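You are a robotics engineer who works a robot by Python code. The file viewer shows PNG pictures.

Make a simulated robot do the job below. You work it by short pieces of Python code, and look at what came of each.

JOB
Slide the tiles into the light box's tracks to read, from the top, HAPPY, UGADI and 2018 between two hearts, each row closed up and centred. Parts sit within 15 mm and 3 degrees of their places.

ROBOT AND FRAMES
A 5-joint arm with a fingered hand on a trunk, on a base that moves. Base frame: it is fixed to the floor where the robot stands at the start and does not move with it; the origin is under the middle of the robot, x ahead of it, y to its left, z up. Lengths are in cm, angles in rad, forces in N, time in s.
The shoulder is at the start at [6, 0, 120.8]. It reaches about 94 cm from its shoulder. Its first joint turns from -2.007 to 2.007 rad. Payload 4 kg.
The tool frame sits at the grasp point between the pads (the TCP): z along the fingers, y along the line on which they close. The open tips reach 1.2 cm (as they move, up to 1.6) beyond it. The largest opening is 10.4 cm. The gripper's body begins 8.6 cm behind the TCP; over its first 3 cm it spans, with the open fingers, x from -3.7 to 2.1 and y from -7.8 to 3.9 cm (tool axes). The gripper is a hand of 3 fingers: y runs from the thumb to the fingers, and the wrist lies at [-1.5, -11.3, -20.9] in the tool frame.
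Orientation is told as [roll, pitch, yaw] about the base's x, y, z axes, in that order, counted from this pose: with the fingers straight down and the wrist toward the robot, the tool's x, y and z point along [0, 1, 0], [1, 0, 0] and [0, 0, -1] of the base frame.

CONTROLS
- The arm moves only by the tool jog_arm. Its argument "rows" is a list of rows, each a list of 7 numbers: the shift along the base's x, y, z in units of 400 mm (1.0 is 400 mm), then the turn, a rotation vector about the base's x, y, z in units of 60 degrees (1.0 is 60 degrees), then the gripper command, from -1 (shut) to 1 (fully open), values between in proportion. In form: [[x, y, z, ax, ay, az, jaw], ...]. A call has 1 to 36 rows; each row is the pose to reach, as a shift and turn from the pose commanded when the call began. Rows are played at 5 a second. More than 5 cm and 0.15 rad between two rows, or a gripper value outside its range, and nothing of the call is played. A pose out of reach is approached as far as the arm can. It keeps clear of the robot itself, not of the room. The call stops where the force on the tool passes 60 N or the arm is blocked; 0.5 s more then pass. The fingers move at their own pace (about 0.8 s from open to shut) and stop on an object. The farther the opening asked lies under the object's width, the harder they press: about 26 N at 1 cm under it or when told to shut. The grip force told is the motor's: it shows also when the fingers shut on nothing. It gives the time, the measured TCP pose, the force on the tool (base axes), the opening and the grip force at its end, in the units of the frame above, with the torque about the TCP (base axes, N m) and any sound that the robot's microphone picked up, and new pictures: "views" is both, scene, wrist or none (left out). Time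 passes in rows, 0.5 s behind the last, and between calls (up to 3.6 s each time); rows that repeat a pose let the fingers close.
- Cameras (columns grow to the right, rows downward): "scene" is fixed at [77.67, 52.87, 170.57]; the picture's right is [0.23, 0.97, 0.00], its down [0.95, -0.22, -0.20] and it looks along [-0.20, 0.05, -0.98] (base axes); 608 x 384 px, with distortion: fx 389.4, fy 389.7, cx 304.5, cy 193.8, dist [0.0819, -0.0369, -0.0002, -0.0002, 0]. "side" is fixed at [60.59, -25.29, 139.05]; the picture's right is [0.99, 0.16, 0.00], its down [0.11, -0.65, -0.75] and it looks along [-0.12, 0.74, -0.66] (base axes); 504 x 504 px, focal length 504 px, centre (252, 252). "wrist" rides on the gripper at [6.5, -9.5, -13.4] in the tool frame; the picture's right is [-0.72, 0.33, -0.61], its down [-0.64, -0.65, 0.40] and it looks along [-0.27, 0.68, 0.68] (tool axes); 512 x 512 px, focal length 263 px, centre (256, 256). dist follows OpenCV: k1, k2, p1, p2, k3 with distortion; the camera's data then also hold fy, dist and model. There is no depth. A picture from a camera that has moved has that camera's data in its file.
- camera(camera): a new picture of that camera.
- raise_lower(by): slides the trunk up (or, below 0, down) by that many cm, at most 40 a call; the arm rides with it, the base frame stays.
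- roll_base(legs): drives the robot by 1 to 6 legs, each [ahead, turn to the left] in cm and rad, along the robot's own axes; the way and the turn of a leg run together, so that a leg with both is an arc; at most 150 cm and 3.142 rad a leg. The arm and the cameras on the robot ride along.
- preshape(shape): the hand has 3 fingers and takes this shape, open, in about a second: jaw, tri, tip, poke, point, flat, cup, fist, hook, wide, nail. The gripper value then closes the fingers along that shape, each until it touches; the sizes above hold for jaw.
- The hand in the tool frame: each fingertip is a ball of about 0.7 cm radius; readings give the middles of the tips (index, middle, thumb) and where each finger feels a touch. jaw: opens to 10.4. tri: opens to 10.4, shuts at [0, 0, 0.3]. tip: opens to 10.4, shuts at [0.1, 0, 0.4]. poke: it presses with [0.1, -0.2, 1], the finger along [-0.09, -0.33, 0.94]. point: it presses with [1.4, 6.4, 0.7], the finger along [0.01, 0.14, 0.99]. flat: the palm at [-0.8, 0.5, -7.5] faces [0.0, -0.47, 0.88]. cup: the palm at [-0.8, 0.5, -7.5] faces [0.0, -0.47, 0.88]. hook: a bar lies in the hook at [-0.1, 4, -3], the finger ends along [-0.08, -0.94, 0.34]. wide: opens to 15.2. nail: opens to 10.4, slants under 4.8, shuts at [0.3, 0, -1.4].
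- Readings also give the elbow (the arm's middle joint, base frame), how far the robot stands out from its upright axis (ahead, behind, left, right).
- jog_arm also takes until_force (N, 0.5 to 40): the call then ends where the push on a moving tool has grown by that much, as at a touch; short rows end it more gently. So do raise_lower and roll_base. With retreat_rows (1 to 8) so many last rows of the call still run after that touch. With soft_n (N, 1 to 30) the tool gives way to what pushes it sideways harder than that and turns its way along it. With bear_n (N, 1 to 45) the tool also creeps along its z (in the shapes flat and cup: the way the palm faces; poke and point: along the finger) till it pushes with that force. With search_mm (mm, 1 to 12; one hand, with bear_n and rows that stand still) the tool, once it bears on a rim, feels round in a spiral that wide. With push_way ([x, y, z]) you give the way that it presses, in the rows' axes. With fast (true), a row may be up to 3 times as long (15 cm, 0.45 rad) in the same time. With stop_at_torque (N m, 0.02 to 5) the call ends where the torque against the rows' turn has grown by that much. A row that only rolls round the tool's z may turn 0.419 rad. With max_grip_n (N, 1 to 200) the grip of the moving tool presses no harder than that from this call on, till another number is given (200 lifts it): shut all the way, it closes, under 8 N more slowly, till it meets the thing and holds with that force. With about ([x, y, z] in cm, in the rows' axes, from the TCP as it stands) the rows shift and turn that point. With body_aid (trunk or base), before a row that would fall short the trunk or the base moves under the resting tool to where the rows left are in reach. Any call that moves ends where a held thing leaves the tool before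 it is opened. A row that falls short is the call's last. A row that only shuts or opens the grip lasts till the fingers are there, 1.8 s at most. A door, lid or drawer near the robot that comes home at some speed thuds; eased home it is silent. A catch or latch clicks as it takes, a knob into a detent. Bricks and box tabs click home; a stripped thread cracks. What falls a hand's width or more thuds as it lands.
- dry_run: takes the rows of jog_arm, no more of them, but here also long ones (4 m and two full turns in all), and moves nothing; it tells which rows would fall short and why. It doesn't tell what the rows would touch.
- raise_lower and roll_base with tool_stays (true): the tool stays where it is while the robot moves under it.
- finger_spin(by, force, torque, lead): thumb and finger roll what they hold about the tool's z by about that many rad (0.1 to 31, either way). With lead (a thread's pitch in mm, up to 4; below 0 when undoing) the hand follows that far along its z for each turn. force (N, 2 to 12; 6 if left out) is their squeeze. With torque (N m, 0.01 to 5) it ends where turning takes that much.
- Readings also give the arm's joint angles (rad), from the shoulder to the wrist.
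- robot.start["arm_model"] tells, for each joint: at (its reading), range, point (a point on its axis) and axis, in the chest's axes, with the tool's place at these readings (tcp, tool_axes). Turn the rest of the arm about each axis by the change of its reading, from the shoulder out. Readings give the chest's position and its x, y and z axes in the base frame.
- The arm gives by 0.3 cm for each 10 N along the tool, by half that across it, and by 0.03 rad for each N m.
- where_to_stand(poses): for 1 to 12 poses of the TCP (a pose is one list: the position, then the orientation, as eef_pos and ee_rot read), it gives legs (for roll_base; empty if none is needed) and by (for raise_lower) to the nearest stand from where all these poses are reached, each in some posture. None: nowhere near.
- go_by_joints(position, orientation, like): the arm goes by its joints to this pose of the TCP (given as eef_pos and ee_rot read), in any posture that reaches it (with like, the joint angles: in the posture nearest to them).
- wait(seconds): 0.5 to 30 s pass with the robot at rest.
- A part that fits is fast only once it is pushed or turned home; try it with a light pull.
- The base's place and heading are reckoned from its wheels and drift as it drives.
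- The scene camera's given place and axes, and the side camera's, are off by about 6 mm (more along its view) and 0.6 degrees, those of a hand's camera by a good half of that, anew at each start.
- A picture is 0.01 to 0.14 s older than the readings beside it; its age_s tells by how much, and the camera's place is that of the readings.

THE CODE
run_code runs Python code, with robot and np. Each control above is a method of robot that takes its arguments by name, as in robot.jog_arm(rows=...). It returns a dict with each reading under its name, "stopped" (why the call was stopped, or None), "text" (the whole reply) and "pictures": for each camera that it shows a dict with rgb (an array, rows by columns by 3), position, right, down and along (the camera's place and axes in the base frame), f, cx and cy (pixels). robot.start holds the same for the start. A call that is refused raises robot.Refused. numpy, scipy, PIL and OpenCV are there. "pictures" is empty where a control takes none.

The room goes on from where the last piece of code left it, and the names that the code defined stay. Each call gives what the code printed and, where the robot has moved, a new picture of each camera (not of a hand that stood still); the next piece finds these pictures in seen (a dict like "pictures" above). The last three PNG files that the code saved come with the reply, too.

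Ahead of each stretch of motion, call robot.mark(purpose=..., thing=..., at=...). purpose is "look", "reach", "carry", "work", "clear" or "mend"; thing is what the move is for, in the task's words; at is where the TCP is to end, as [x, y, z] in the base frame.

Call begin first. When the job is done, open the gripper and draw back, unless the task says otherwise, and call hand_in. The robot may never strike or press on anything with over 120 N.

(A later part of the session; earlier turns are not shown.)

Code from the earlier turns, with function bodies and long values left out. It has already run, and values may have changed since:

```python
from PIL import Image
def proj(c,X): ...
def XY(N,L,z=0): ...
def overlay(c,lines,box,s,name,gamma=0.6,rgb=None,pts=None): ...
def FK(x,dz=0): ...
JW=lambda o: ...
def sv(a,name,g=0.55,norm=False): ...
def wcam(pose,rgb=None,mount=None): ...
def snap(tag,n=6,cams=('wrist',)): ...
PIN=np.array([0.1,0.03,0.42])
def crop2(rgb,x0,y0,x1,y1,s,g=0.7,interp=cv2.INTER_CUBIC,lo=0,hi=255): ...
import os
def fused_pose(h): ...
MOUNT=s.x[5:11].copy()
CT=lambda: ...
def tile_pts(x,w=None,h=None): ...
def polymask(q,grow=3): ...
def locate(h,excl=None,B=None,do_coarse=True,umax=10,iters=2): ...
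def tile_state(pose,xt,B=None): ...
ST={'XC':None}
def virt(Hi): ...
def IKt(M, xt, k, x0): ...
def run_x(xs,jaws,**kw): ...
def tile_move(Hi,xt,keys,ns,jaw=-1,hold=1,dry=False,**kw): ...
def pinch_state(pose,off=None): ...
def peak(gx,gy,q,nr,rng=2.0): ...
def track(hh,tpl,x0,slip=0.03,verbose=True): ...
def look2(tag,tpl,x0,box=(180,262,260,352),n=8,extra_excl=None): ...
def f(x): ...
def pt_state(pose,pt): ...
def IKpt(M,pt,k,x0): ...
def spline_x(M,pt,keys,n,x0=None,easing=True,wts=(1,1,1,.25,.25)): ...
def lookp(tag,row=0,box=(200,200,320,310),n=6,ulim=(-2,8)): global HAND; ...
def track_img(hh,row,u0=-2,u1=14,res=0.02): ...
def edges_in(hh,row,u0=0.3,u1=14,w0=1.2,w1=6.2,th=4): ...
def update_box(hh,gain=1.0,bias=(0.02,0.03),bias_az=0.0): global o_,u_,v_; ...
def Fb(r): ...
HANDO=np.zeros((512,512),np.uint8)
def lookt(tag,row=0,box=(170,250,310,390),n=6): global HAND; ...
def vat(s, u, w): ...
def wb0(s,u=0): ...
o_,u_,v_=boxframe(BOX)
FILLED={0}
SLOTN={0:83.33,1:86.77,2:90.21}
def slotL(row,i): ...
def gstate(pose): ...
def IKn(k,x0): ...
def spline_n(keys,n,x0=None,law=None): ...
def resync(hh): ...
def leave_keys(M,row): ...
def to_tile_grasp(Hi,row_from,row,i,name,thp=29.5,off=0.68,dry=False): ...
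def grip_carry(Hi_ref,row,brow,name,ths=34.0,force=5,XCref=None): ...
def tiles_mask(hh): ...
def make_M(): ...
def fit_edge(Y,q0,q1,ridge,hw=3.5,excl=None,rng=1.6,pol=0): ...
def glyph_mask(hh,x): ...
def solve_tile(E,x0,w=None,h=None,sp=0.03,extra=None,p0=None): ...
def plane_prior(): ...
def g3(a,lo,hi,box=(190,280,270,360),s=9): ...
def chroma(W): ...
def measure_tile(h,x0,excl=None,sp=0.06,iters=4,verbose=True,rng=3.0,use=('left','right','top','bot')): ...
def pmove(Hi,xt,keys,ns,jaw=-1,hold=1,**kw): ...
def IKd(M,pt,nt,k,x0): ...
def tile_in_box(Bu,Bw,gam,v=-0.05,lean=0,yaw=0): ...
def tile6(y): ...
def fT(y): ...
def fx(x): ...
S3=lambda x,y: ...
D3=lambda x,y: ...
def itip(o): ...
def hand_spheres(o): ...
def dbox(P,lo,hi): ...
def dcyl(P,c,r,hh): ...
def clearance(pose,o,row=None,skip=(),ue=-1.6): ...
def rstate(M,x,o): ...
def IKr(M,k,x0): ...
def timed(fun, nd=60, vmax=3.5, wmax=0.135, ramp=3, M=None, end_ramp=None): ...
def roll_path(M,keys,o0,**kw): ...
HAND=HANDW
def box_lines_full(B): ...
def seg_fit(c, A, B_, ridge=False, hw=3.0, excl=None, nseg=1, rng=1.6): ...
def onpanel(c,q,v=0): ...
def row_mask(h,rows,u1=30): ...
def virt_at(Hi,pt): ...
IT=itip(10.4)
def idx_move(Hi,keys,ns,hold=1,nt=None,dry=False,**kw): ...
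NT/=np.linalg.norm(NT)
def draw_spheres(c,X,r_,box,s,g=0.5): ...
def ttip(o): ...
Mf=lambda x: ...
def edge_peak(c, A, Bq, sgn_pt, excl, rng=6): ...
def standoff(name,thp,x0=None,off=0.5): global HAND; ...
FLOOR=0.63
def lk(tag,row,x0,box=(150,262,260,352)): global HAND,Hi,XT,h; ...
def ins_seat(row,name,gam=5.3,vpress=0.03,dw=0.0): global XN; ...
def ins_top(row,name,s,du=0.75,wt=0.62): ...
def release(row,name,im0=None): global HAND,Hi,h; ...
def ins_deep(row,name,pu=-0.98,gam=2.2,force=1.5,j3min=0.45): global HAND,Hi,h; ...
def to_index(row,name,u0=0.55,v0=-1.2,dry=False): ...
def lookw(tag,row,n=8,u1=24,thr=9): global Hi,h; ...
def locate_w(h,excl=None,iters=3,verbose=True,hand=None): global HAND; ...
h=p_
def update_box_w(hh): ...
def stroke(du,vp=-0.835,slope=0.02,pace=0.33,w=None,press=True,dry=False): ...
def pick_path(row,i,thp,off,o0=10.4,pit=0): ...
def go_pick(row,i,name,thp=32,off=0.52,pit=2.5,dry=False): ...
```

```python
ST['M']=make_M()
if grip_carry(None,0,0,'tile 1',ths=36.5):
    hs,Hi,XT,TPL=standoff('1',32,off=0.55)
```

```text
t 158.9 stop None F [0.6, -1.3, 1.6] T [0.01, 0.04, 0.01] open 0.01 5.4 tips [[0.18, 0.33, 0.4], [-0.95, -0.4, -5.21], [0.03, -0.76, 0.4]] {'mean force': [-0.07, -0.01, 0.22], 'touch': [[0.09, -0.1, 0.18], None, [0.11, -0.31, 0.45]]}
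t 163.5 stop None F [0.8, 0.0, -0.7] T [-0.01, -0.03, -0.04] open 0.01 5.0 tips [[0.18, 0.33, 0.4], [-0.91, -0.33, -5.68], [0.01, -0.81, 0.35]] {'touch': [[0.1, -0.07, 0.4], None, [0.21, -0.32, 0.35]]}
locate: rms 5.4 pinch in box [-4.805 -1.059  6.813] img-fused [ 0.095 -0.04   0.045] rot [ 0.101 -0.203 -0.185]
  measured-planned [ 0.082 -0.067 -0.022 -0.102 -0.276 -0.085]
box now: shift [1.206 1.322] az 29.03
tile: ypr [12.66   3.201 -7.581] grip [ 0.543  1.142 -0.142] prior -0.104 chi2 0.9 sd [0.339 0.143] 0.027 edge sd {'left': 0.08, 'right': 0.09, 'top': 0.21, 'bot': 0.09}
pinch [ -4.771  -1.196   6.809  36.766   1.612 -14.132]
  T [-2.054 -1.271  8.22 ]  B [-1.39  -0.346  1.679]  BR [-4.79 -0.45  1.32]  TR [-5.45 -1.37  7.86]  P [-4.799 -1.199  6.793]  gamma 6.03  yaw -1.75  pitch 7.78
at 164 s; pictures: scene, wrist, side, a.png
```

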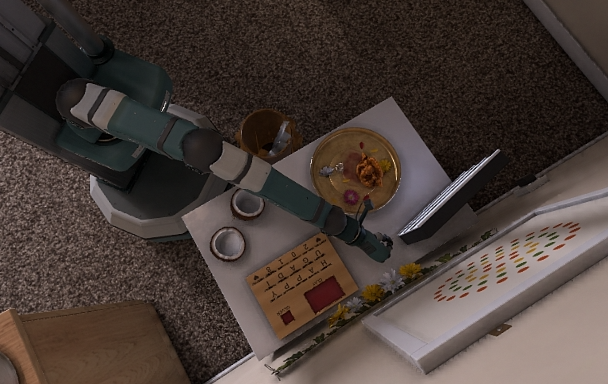

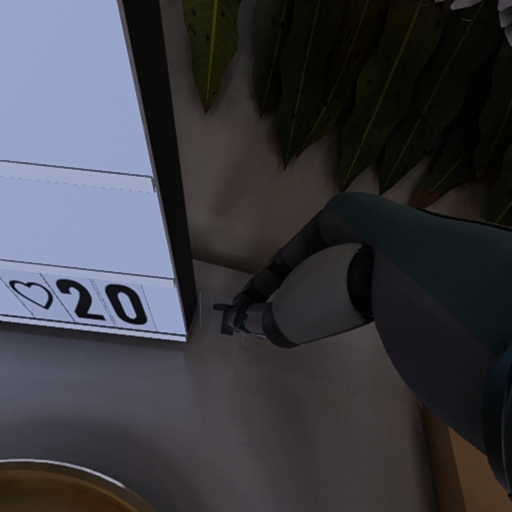

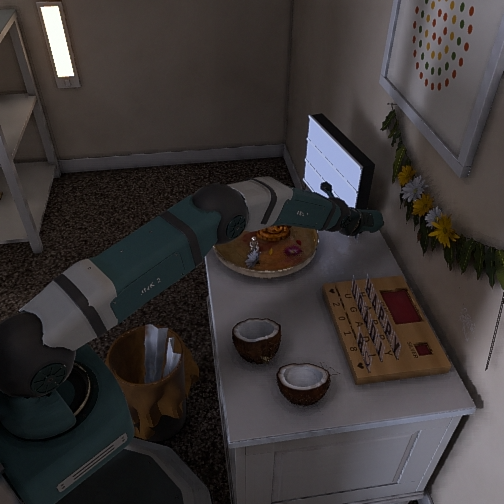

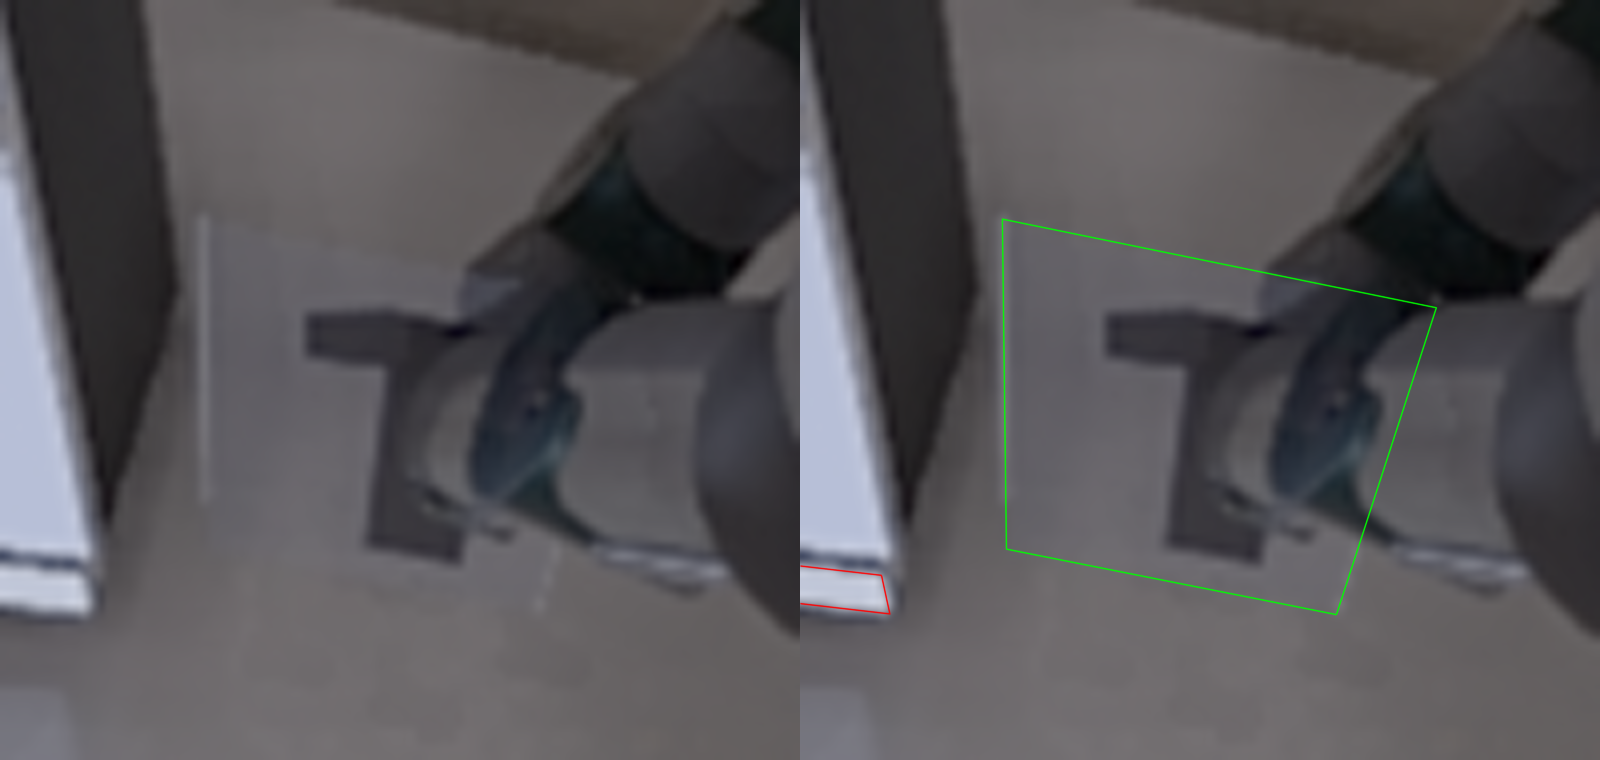

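```python
XN=XT.copy()
pmove(Hi,XN,[(-4.6,-0.8,6.6,36.6,0.5)],[2],hold=0,max_grip_n=2)
hs,Hi,XT,TPL=standoff('1 b',32,x0=np.r_[0.19,0.01,XT[2:5],plane_prior()])
```

```text
t 164.4 stop None F [-0.4, 0.9, -0.5] T [0.0, -0.01, 0.02] open 0.01 2.5 tips [[0.18, 0.33, 0.4], [-0.9, -0.34, -5.41], [-0.02, -0.96, 0.21]] {'touch': [[0.15, -0.15, 0.45], None, [0.13, -0.28, 0.41]]}
planned P: [ -4.6    -0.8     6.6    36.6     0.5   -14.571]
locate: rms 5.4 pinch in box [-4.603 -0.681  6.608] img-fused [ 0.057 -0.03  -0.028] rot [ 0.182 -0.124  0.026]
  measured-planned [ 0.067 -0.052  0.042 -0.296  0.297  0.246]
box now: shift [1.219 1.334] az 29.0
tile: ypr [10.778  2.473 -8.545] grip [ 0.566  1.126 -0.182] prior -0.131 chi2 1.4 sd [0.331 0.147] 0.03 edge sd {'left': 0.09, 'right': 0.09, 'top': 0.19, 'bot': 0.09}
pinch [ -4.558  -0.858   6.605  36.505   1.016 -14.215]
  T [-1.844 -0.798  7.956]  B [-1.309 -0.065  1.379]  BR [-4.71 -0.29  1.08]  TR [-5.24 -1.02  7.65]  P [-4.59  -0.862  6.589]  gamma 5.06  yaw -3.78  pitch 6.0
at 164 s; pictures: scene, wrist, side, a.png
```

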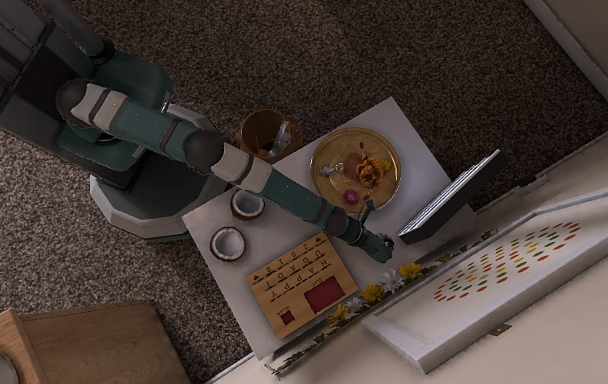

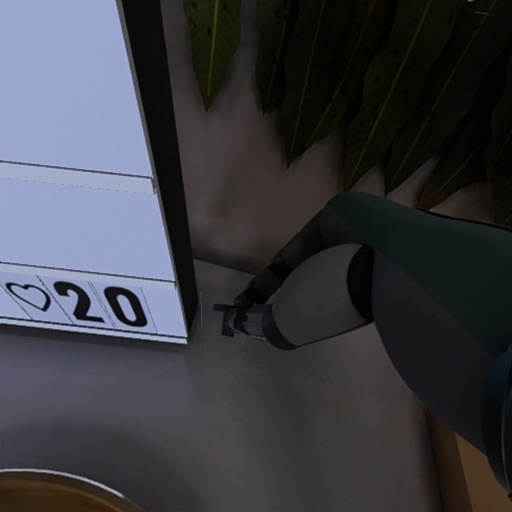

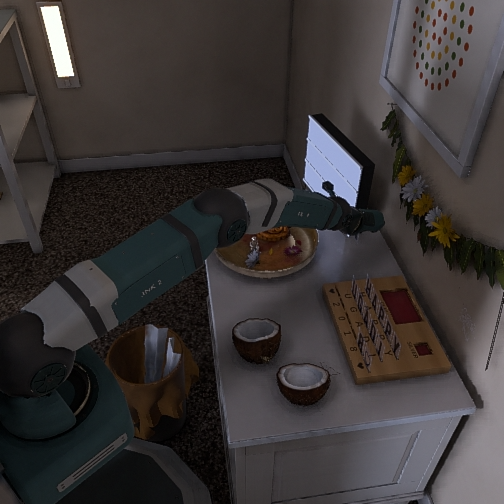

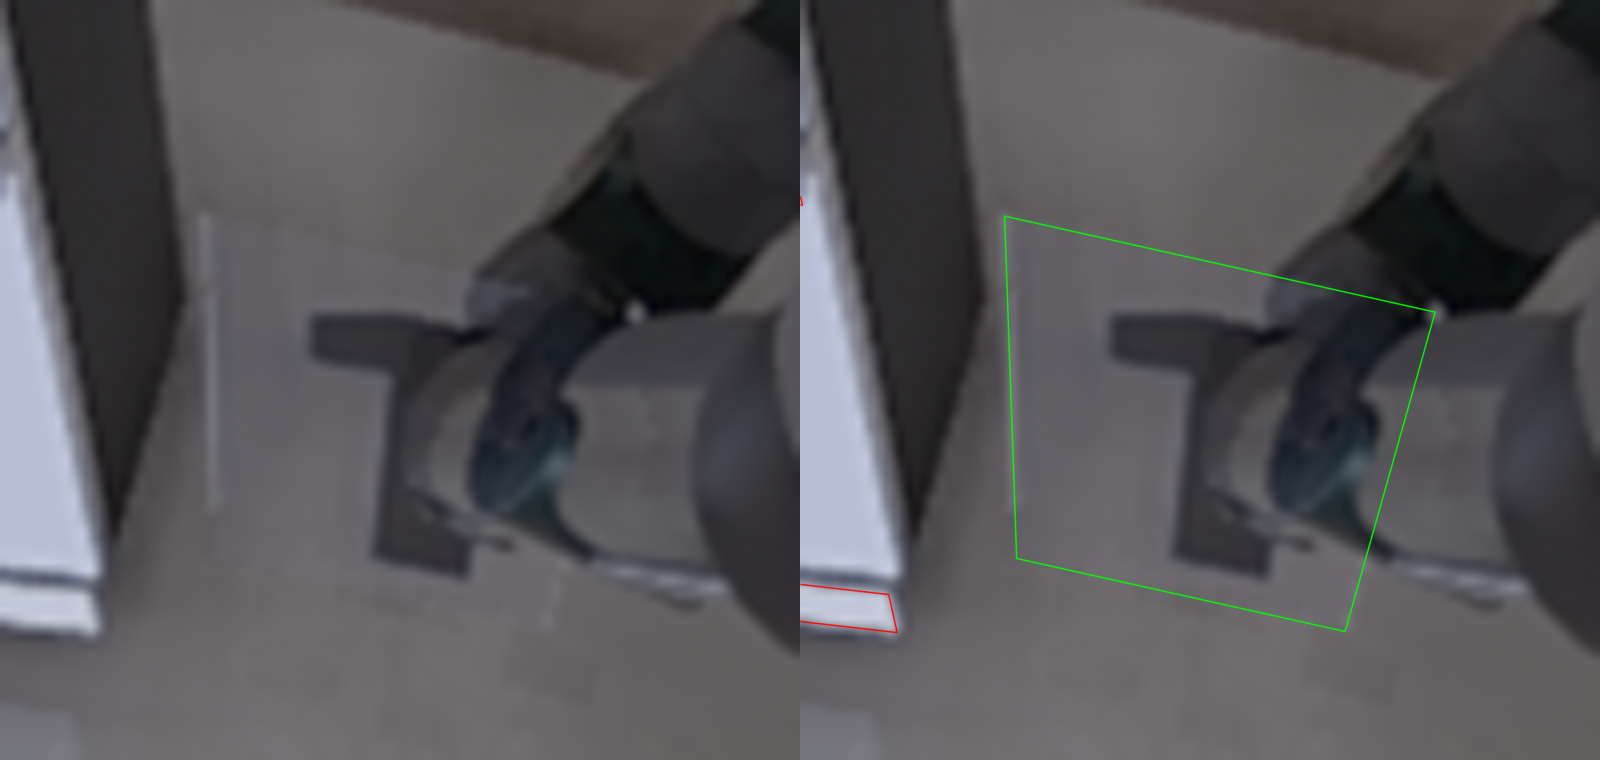

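```python
def ins_seat(row,name,gam=5.3,dw=-0.03,ratio=0.75,dry=False):
    global XN
    XN=XT.copy(); z=7.16*row+FLOOR; M=virt(Hi); pn=0
    for it in range(6):
        x=IKt(M,XN,np.array([0.3,-0.1,z,-0.1-6.6*np.radians(pn),gam]),ST['XC']); s=tile_state(M(x),XN); pn=0.4*pn+0.6*max(0,-ratio*s['yaw'])
    dT=-6.6*np.radians(pn); vb=max(0.03,-0.075+s['B'][1]-s['P'][1]); print('natural yaw %.1f pitch %.1f, press to B.v %.2f'%(s['yaw'],pn,vb),'hand',pinch_state(M(x))[3:],'j3',x[2])
    keys=[(-0.5,-0.36,z+0.5,-0.36+dT,gam),(0.2,-0.25,z+0.43,-0.25+dT,gam),(0.3,vb,z+0.4,vb+dT,gam),(0.33,vb,z+0.03+dw,vb+dT,gam)]
    tile_move(Hi,XN,keys,[3,2,2 if vb<0.3 else 3,2],dry=dry)
    if not dry: return lk(name+' seated',row,np.r_[XN[0]-np.radians(min(0,s['yaw']))*0.9,XN[1]-np.radians(pn)*1.2,XN[2:]])
s=ins_seat(0,'1')
```

```text
natural yaw -4.6 pitch 3.4, press to B.v 0.48 hand [ 36.205  -1.988 -14.75 ] j3 0.6673290341101182
t 166.9 stop None F [0.6, -0.7, 1.7] T [0.0, 0.02, -0.02] open 0.01 1.7 tips [[0.18, 0.33, 0.4], [-0.93, -0.42, -5.09], [-0.02, -0.96, 0.21]] {'touch': [[0.04, -0.21, 0.34], None, [0.07, -0.32, 0.44]]}
planned:
  T [-0.252  0.086  7.233]  B [0.33  0.481 0.63 ]  BR [-3.06  0.2   0.31]  TR [-3.65 -0.2   6.92]  P [-2.985 -0.082  5.849]  gamma 5.3  yaw -4.72  pitch 2.97
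locate: rms 6.5 pinch in box [-3.016  0.111  5.892] img-fused [ 0.045 -0.029  0.081] rot [ 0.17  -0.162 -0.081]
track: ypr [14.965 -1.208 -7.427] grip [ 0.546  1.107 -0.188] n 61 / 89 rms px 0.13 [('left', 1, [-0.1, -0.6]), ('top', 0, [0.3, 0.1]), ('top', 5, [-0.1, -0.0])]
  T [-0.28  -0.069  7.307]  B [ 0.448 -0.056  0.707]  P [-3.015 -0.077  5.892]  gamma 6.29  yaw -0.21  pitch 0.09
  natural:
  T [-0.266  0.112  7.265]  B [0.311 0.473 0.66 ]  P [-3.    -0.071  5.884]  gamma 5.24  yaw -4.9  pitch 2.67
  wb0 0.658 F [-0.903  0.185  1.7  ] hand [ 36.094  -2.289 -15.047]
at 167 s; pictures: scene, wrist, side, a.png
```

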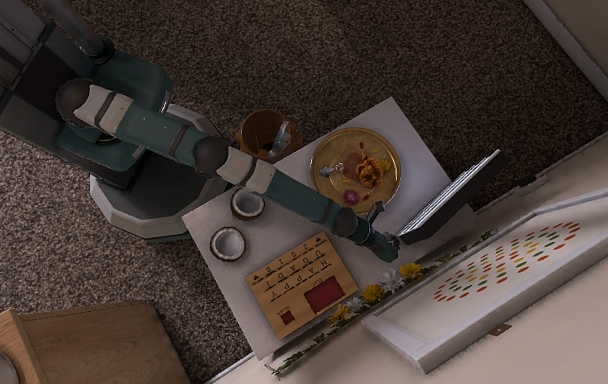

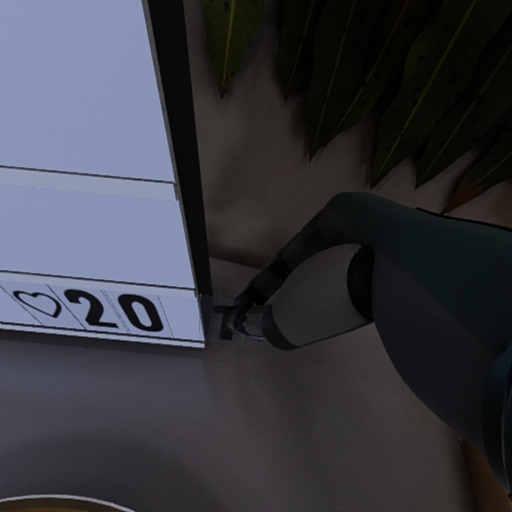

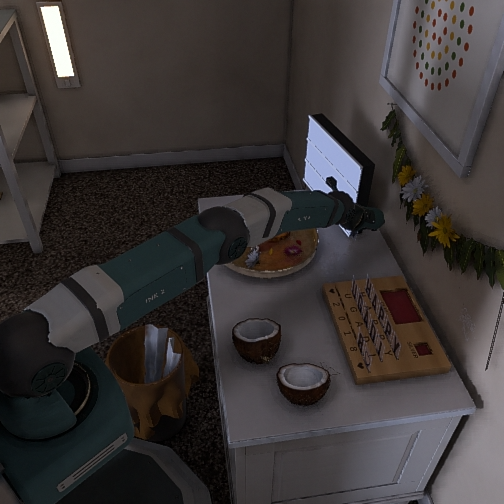

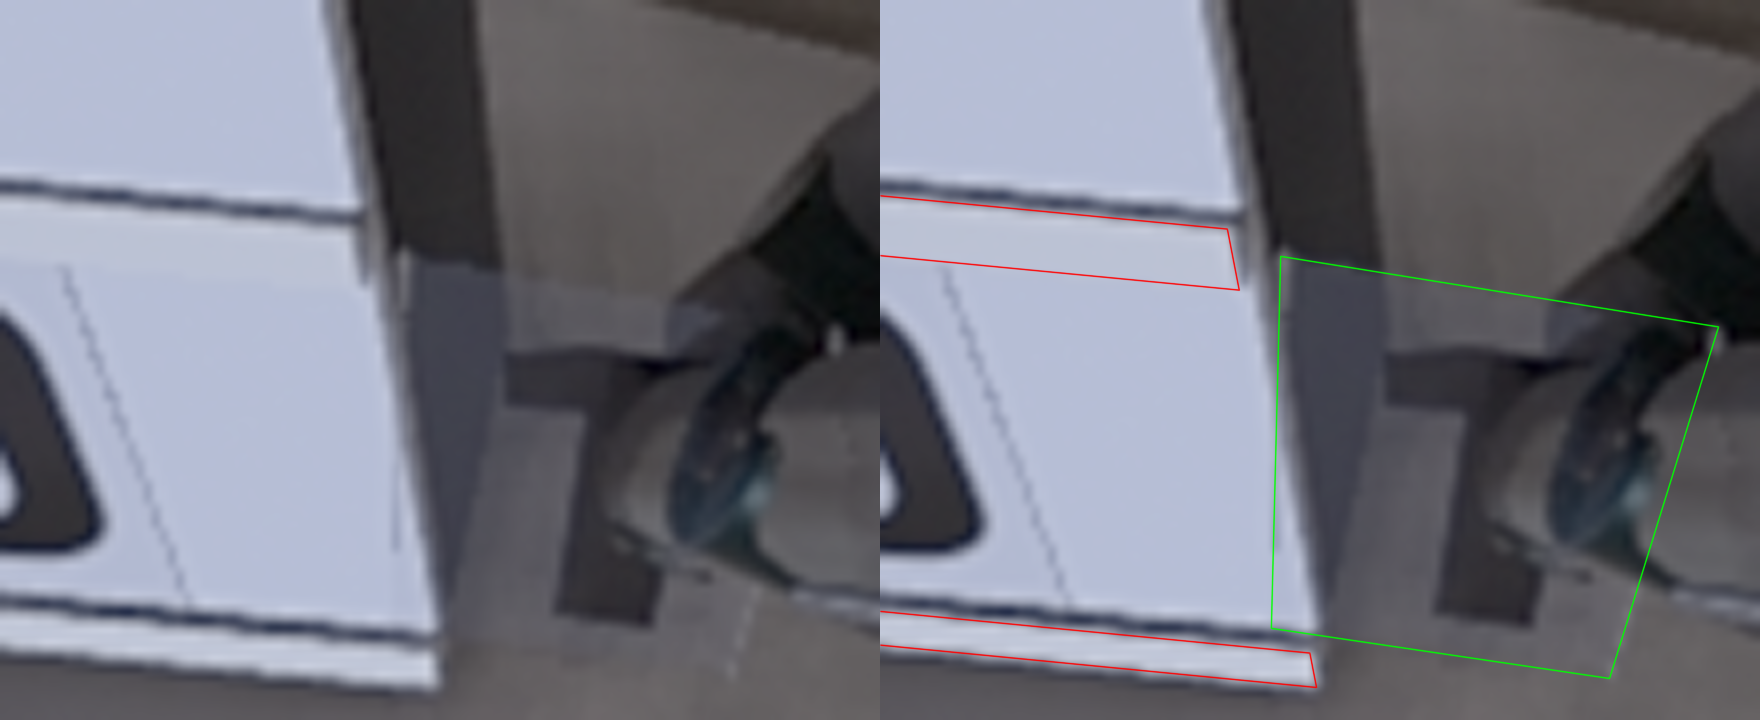

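```python
s=ins_top(0,'1',s,wt=0.675)
```

```text
t 168.0 stop None F [-0.3, -1.5, 2.9] T [0.0, 0.0, 0.02] open 0.01 1.8 tips [[0.18, 0.33, 0.4], [-0.93, -0.42, -5.09], [-0.02, -0.96, 0.21]] {'touch': [[0.1, -0.23, 0.22], None, [0.08, -0.29, 0.4]]}
planned P: [ -2.265  -0.071   5.958  36.094  -2.289 -14.596]
locate: rms 6.8 pinch in box [-2.323  0.121  6.092] img-fused [ 0.06  -0.028  0.028] rot [ 0.137 -0.21  -0.116]
track: ypr [ 13.716  -0.693 -13.85 ] grip [ 0.572  1.128 -0.182] n 66 / 89 rms px 0.25 [('left', 1, [0.1, 0.1]), ('top', 0, [0.2, -0.3]), ('top', 5, [-0.0, -0.0])]
  T [ 0.527 -0.001  7.224]  B [0.537 0.03  0.584]  P [-2.319 -0.06   6.091]  gamma 0.09  yaw -1.29  pitch 0.26
  natural:
  T [0.422 0.11  7.474]  B [1.024 0.466 0.871]  P [-2.307 -0.06   6.084]  gamma 5.44  yaw -4.64  pitch 2.62
  wb0 0.584 F [-1.166 -0.99   2.9  ] hand [ 36.276  -2.366 -14.776]
at 168 s; pictures: scene, wrist, side, a.png
```

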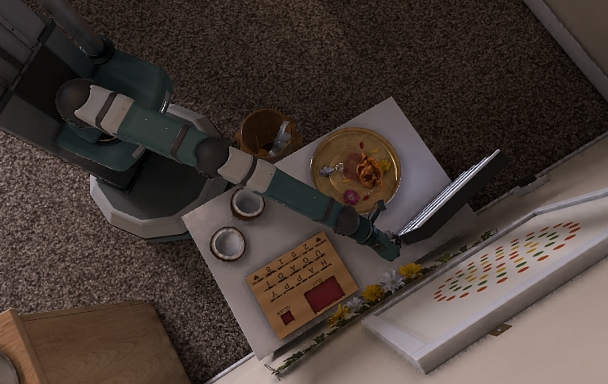

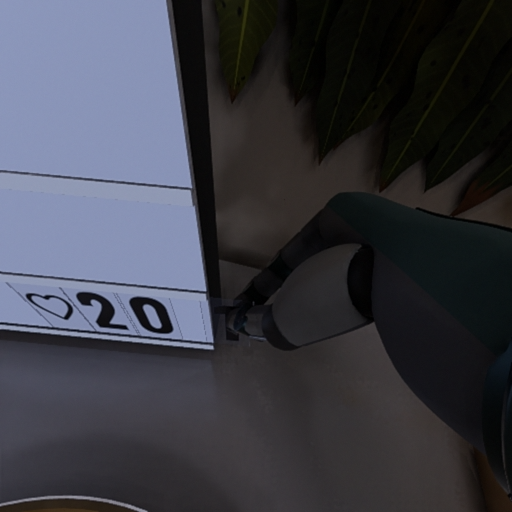

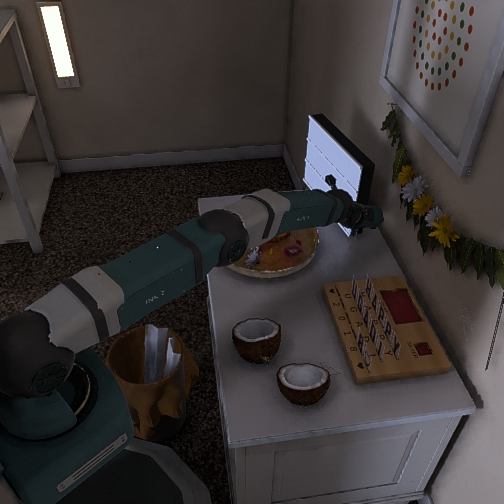

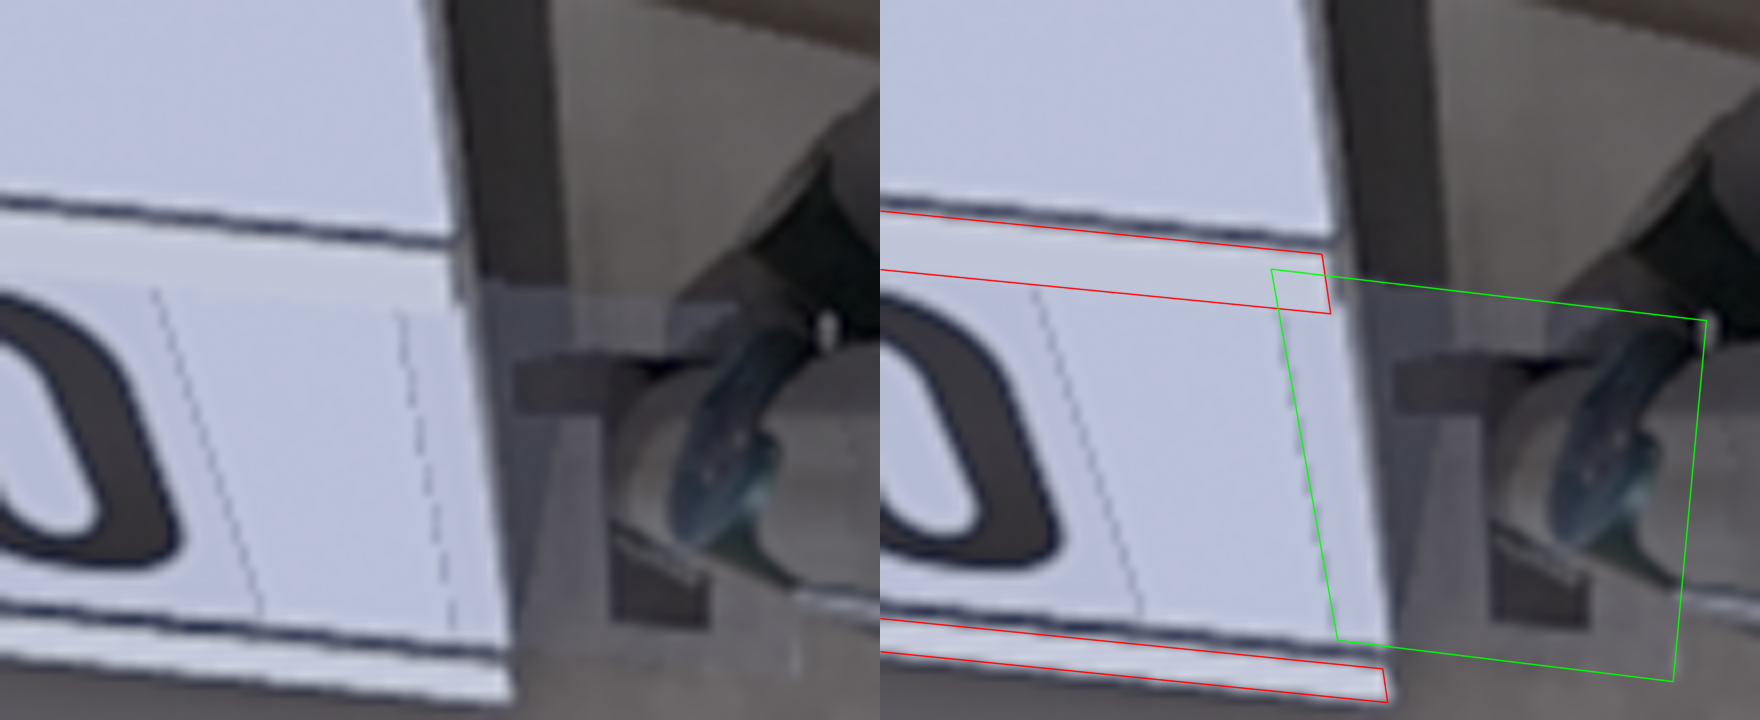

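```python
XN=XT.copy()
pmove(Hi,XN,[(-2.3,-0.08,6.29,None,None),(-2.0,-0.09,6.30,None,-2.0),(-0.98,-0.1,6.31,36.0,-1.2)],[2,1,3],hold=0,max_grip_n=1.5)
s=lk('1 deep',0,XT); im0=track_img(h,0,-2,10); sv(im0,'b.png')
```

```text
t 169.5 stop None F [0.1, -0.4, 0.1] T [0.0, 0.02, 0.03] open 0.01 1.7 tips [[0.18, 0.33, 0.4], [-0.86, -0.38, -5.03], [0.04, -0.88, 0.44]] {'touch': [[0.11, -0.18, 0.31], None, [0.12, -0.37, 0.35]]}
planned P: [ -0.98   -0.1     6.31   36.     -1.2   -13.101]
locate: rms 6.7 pinch in box [-0.924 -0.035  6.16 ] img-fused [ 0.024 -0.04   0.072] rot [ 0.045 -0.215 -0.179]
track: ypr [ 10.765  -0.302 -12.85 ] grip [ 0.609  1.13  -0.181] n 67 / 89 rms px 0.29 [('left', 1, [0.5, 0.3]), ('right', 0, [-0.8, 0.9]), ('bot', 0, [0.1, 0.2])]
  T [ 1.89  -0.113  7.296]  B [ 1.906 -0.02   0.657]  P [-0.916 -0.216  6.158]  gamma 0.18  yaw -2.41  pitch 0.79
  natural:
  T [ 1.939 -0.264  7.24 ]  B [ 1.836 -0.138  0.602]  P [-0.926 -0.216  6.157]  gamma -0.9  yaw 0.53  pitch 1.07
  wb0 0.651 F [-0.398 -0.106  0.1  ] hand [ 35.503  -1.345 -12.969]
at 170 s; pictures: scene, wrist, side, a.png, b.png
```

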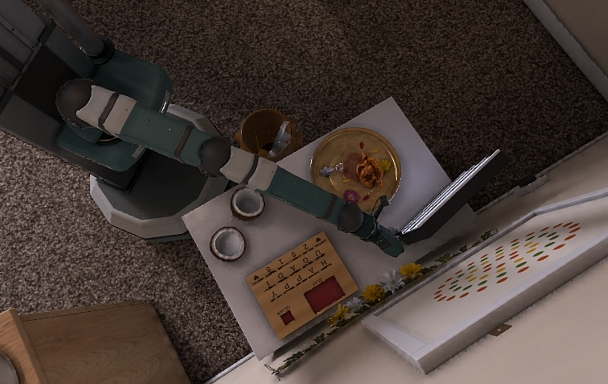

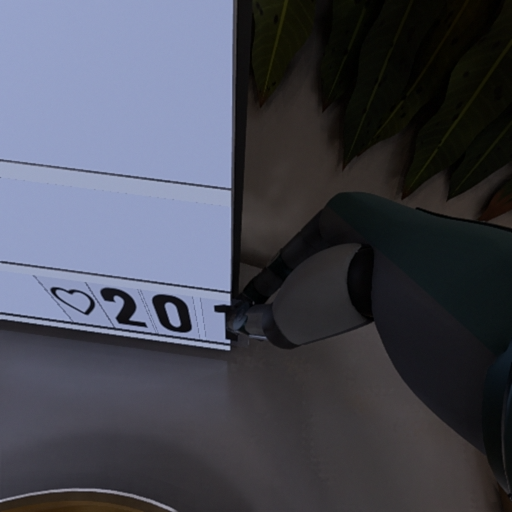

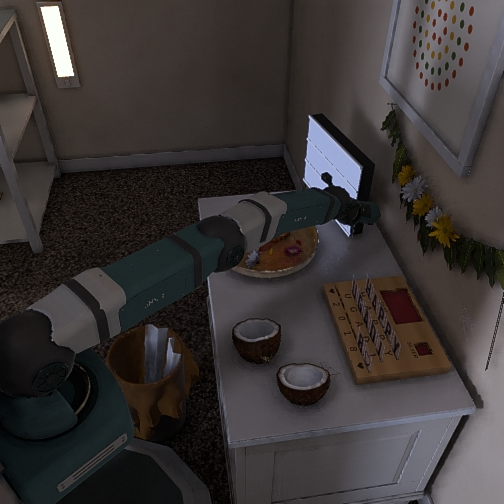

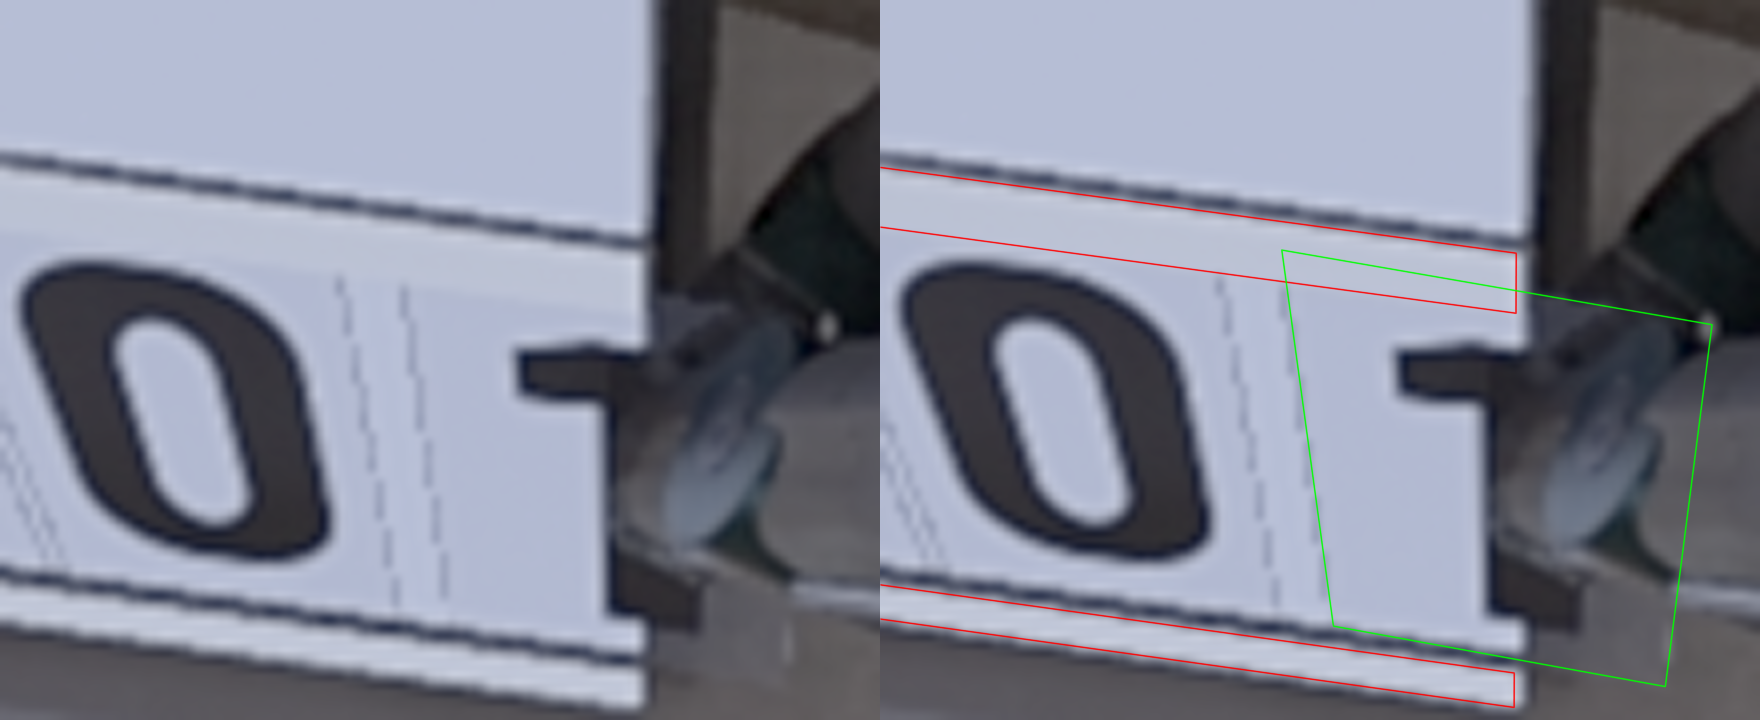

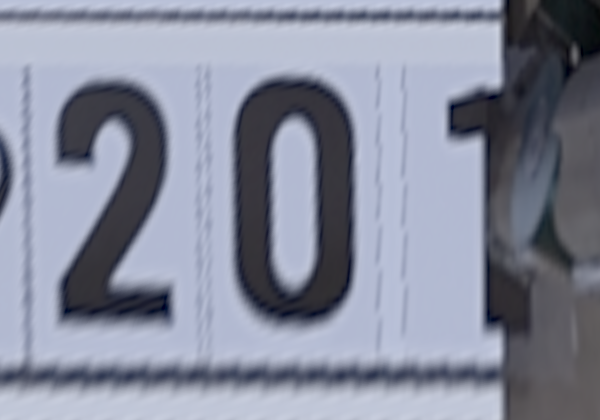

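```python
def release(row,name,im0=None,du=0.0):
    global h,Hi,HAND
    xs=[ST['XC']]; jw=[JW(0.8)]
    if du:
        M=virt(Hi); k=pt_state(M(ST['XC']),PIN)[:5]; x=IKpt(M,PIN,k+[du,0,0.01,0,0],ST['XC']); xs=[x,x,x]; jw=[-1,-1,JW(0.8)]
    robot.mark(purpose='clear',thing=name,at=[float(v) for v in FK(xs[-1])[0]])
    run_x(xs,jw)
    HAND=HANDO; h=snap(name+' released',8); Hi=locate(h,row_mask(h,FILLED|{row})|polymask(proj(CT(),tile_pts(XT)[0]),5)); print(pinch_state(Hi,0))
    im=track_img(h,row,-2,10); sv(np.hstack([im0,im]) if im0 is not None else im,'b.png')
release(0,'tile 1',im0,du=0.12)
```

```text
t 171.2 stop None F [-0.2, 0.0, 0.0] T [-0.01, 0.02, -0.01] open 0.92 0.0 tips [[0.18, 1.26, 0.37], [-0.92, -0.4, -4.76], [0.02, -1.26, 0.27]] {'mean force': [0.05, -0.25, 0.16]}
locate: rms 7.0 pinch in box [-0.849  0.06   6.143] img-fused [0.022 0.029 0.079] rot [ 0.036 -0.185 -0.169]
[ -0.849   0.06    6.143  35.561  -1.375 -12.966]
at 171 s; pictures: scene, wrist, side, b.png
```

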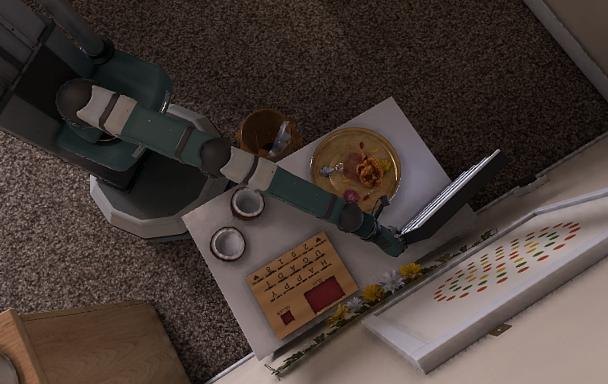

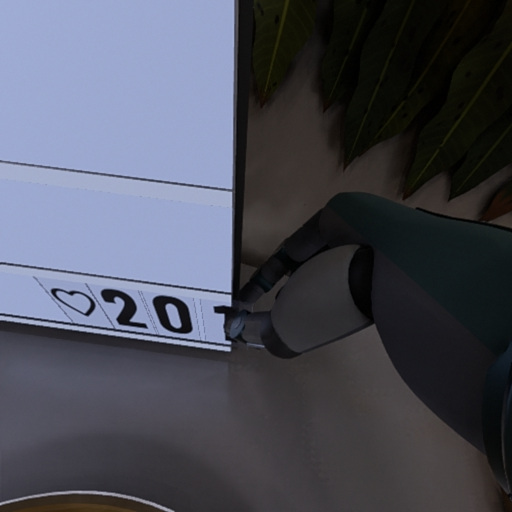

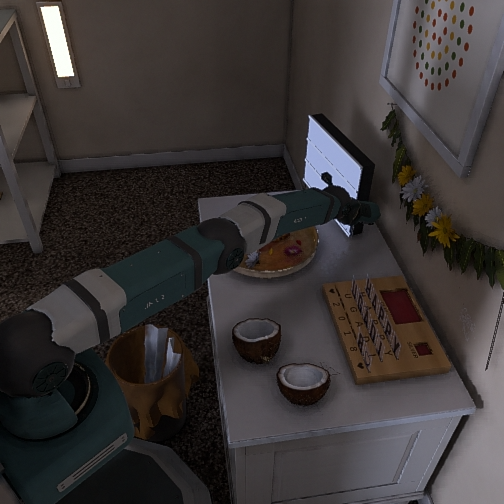

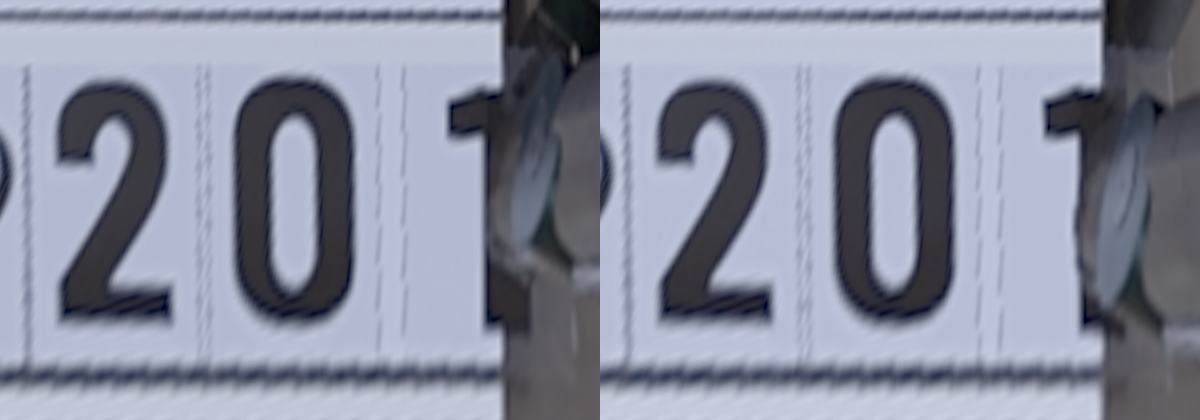

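```python
to_index(0,'tile 1',v0=-1.25)
lookw('1 near',0)
```

```text
21 rows [(0.46, 'tile', 'itip'), (0.87, 'tile', 'itip'), (1.03, 'tile', 'itip'), (1.11, 'tile', 'itip'), (1.07, 'tile', 'itip'), (1.06, 'tile', 'itip'), (1.13, 'tile', 'itip'), (1.25, 'tile', 'itip'), (1.35, 'tile', 'itip'), (1.34, 'tile', 'itip'), (1.25, 'tile', 'itip'), (1.16, 'tile', 'itip'), (1.09, 'tile', 'itip'), (1.09, 'tile', 'itip'), (1.1, 'tile', 'itip'), (1.07, 'tile', 'itip'), (0.88, 'tile', 'itip'), (0.64, 'tile', 'itip'), (0.48, 'tile', 'itip'), (0.41, 'tile', 'itip'), (0.39, 'tile', 'itip')]
t 175.9 stop None F [-0.4, 0.7, 0.5] T [-0.01, 0.0, -0.02] open 9.88 0.0 tips [[-0.05, 5.75, 0.27], [-0.92, -0.4, -4.76], [-0.02, -5.86, 0.24]] {}
locate_w: tip [ 0.663 -1.304  4.356] (edges only -1.34 ) img-fused [ 0.114  0.021 -0.015] dz -0.07 rot [ 0.112 -0.2   -0.421] rms 6.1 n 12
edges [(0.49, 11.4), (1.99, 18.4), (2.43, 19.8), (9.45, 20.8), (12.87, 13.6)] F [ 0.806 -0.01   0.5  ] touch None
at 176 s; pictures: scene, wrist, side, b.png
```

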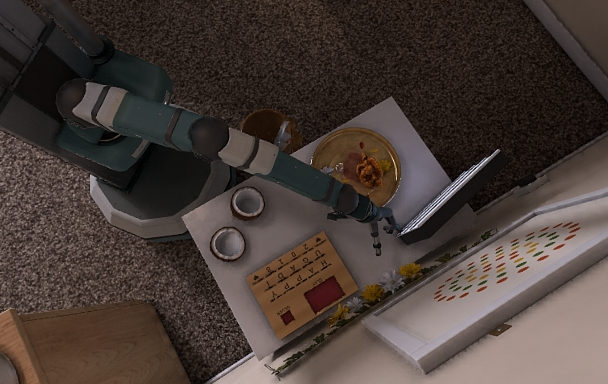

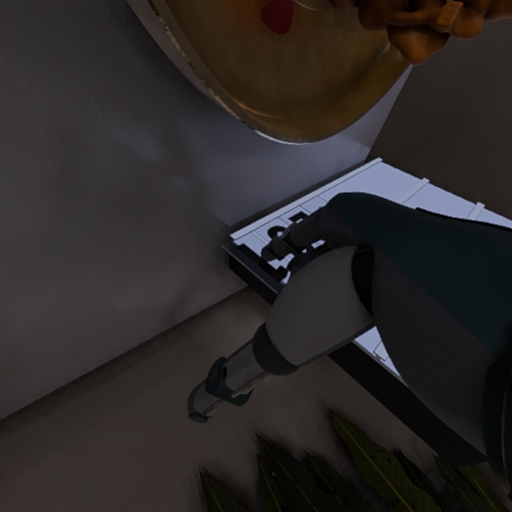

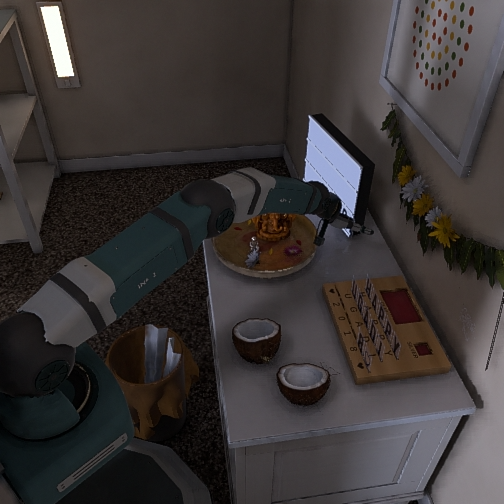

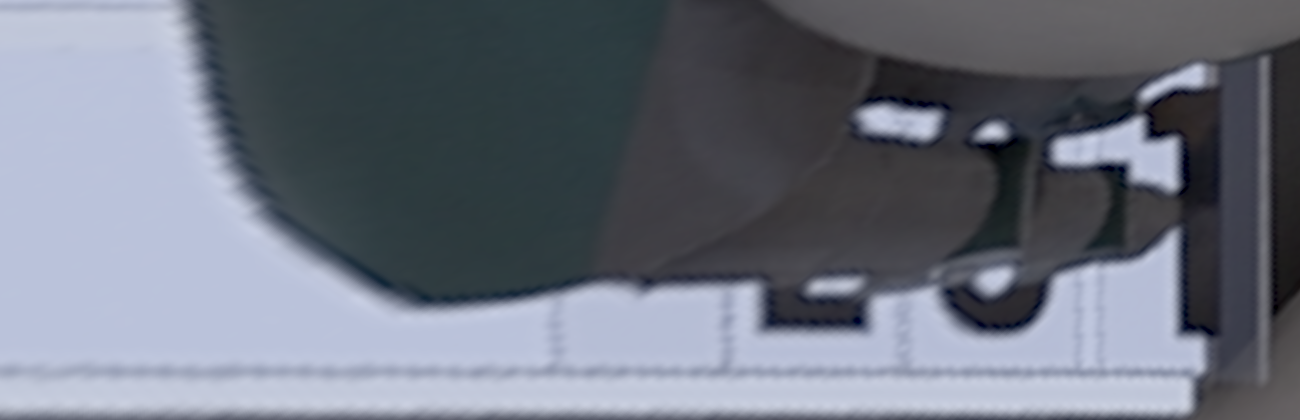

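```python
robot.mark(purpose='work',thing='tile 1',at=[float(v) for v in FK(ST['XC'])[0]+4.5*u_])
r=stroke(4.5,vp=-0.85,slope=0.02,pace=0.38)
lookw('1 done',0)
```

```text
18 rows, end [-0.108  1.442  0.519  0.303 -1.567] [(0.63, 'lips', 'mPIP'), (0.85, 'panel', 'mPIP'), (2.21, 'ganesha', 'body')]
t 179.8 stop None F [-1.4, -0.4, 1.0] T [0.01, 0.01, -0.01] open 9.76 0.1 tips [[0.01, 5.94, 0.23], [-0.92, -0.4, -4.76], [-0.02, -5.86, 0.24]] {'touch': [[-0.34, 5.74, 0.76], None, None]}
locate_w: tip [ 5.338 -0.889  4.282] (edges only -0.94 ) img-fused [ 0.186 -0.117 -0.042] dz -0.14 rot [ 0.204 -0.319 -0.801] rms 5.9 n 16
edges [(0.91, 25.8), (2.73, 9.4), (4.29, 21.5), (4.91, 18.4), (8.33, 28.1), (11.17, 10.0), (11.77, 27.2), (15.21, 16.4)] F [ 0.329 -1.418  1.   ] touch [[-0.34, 5.74, 0.76], None, None]
at 180 s; pictures: scene, wrist, side, b.png
```

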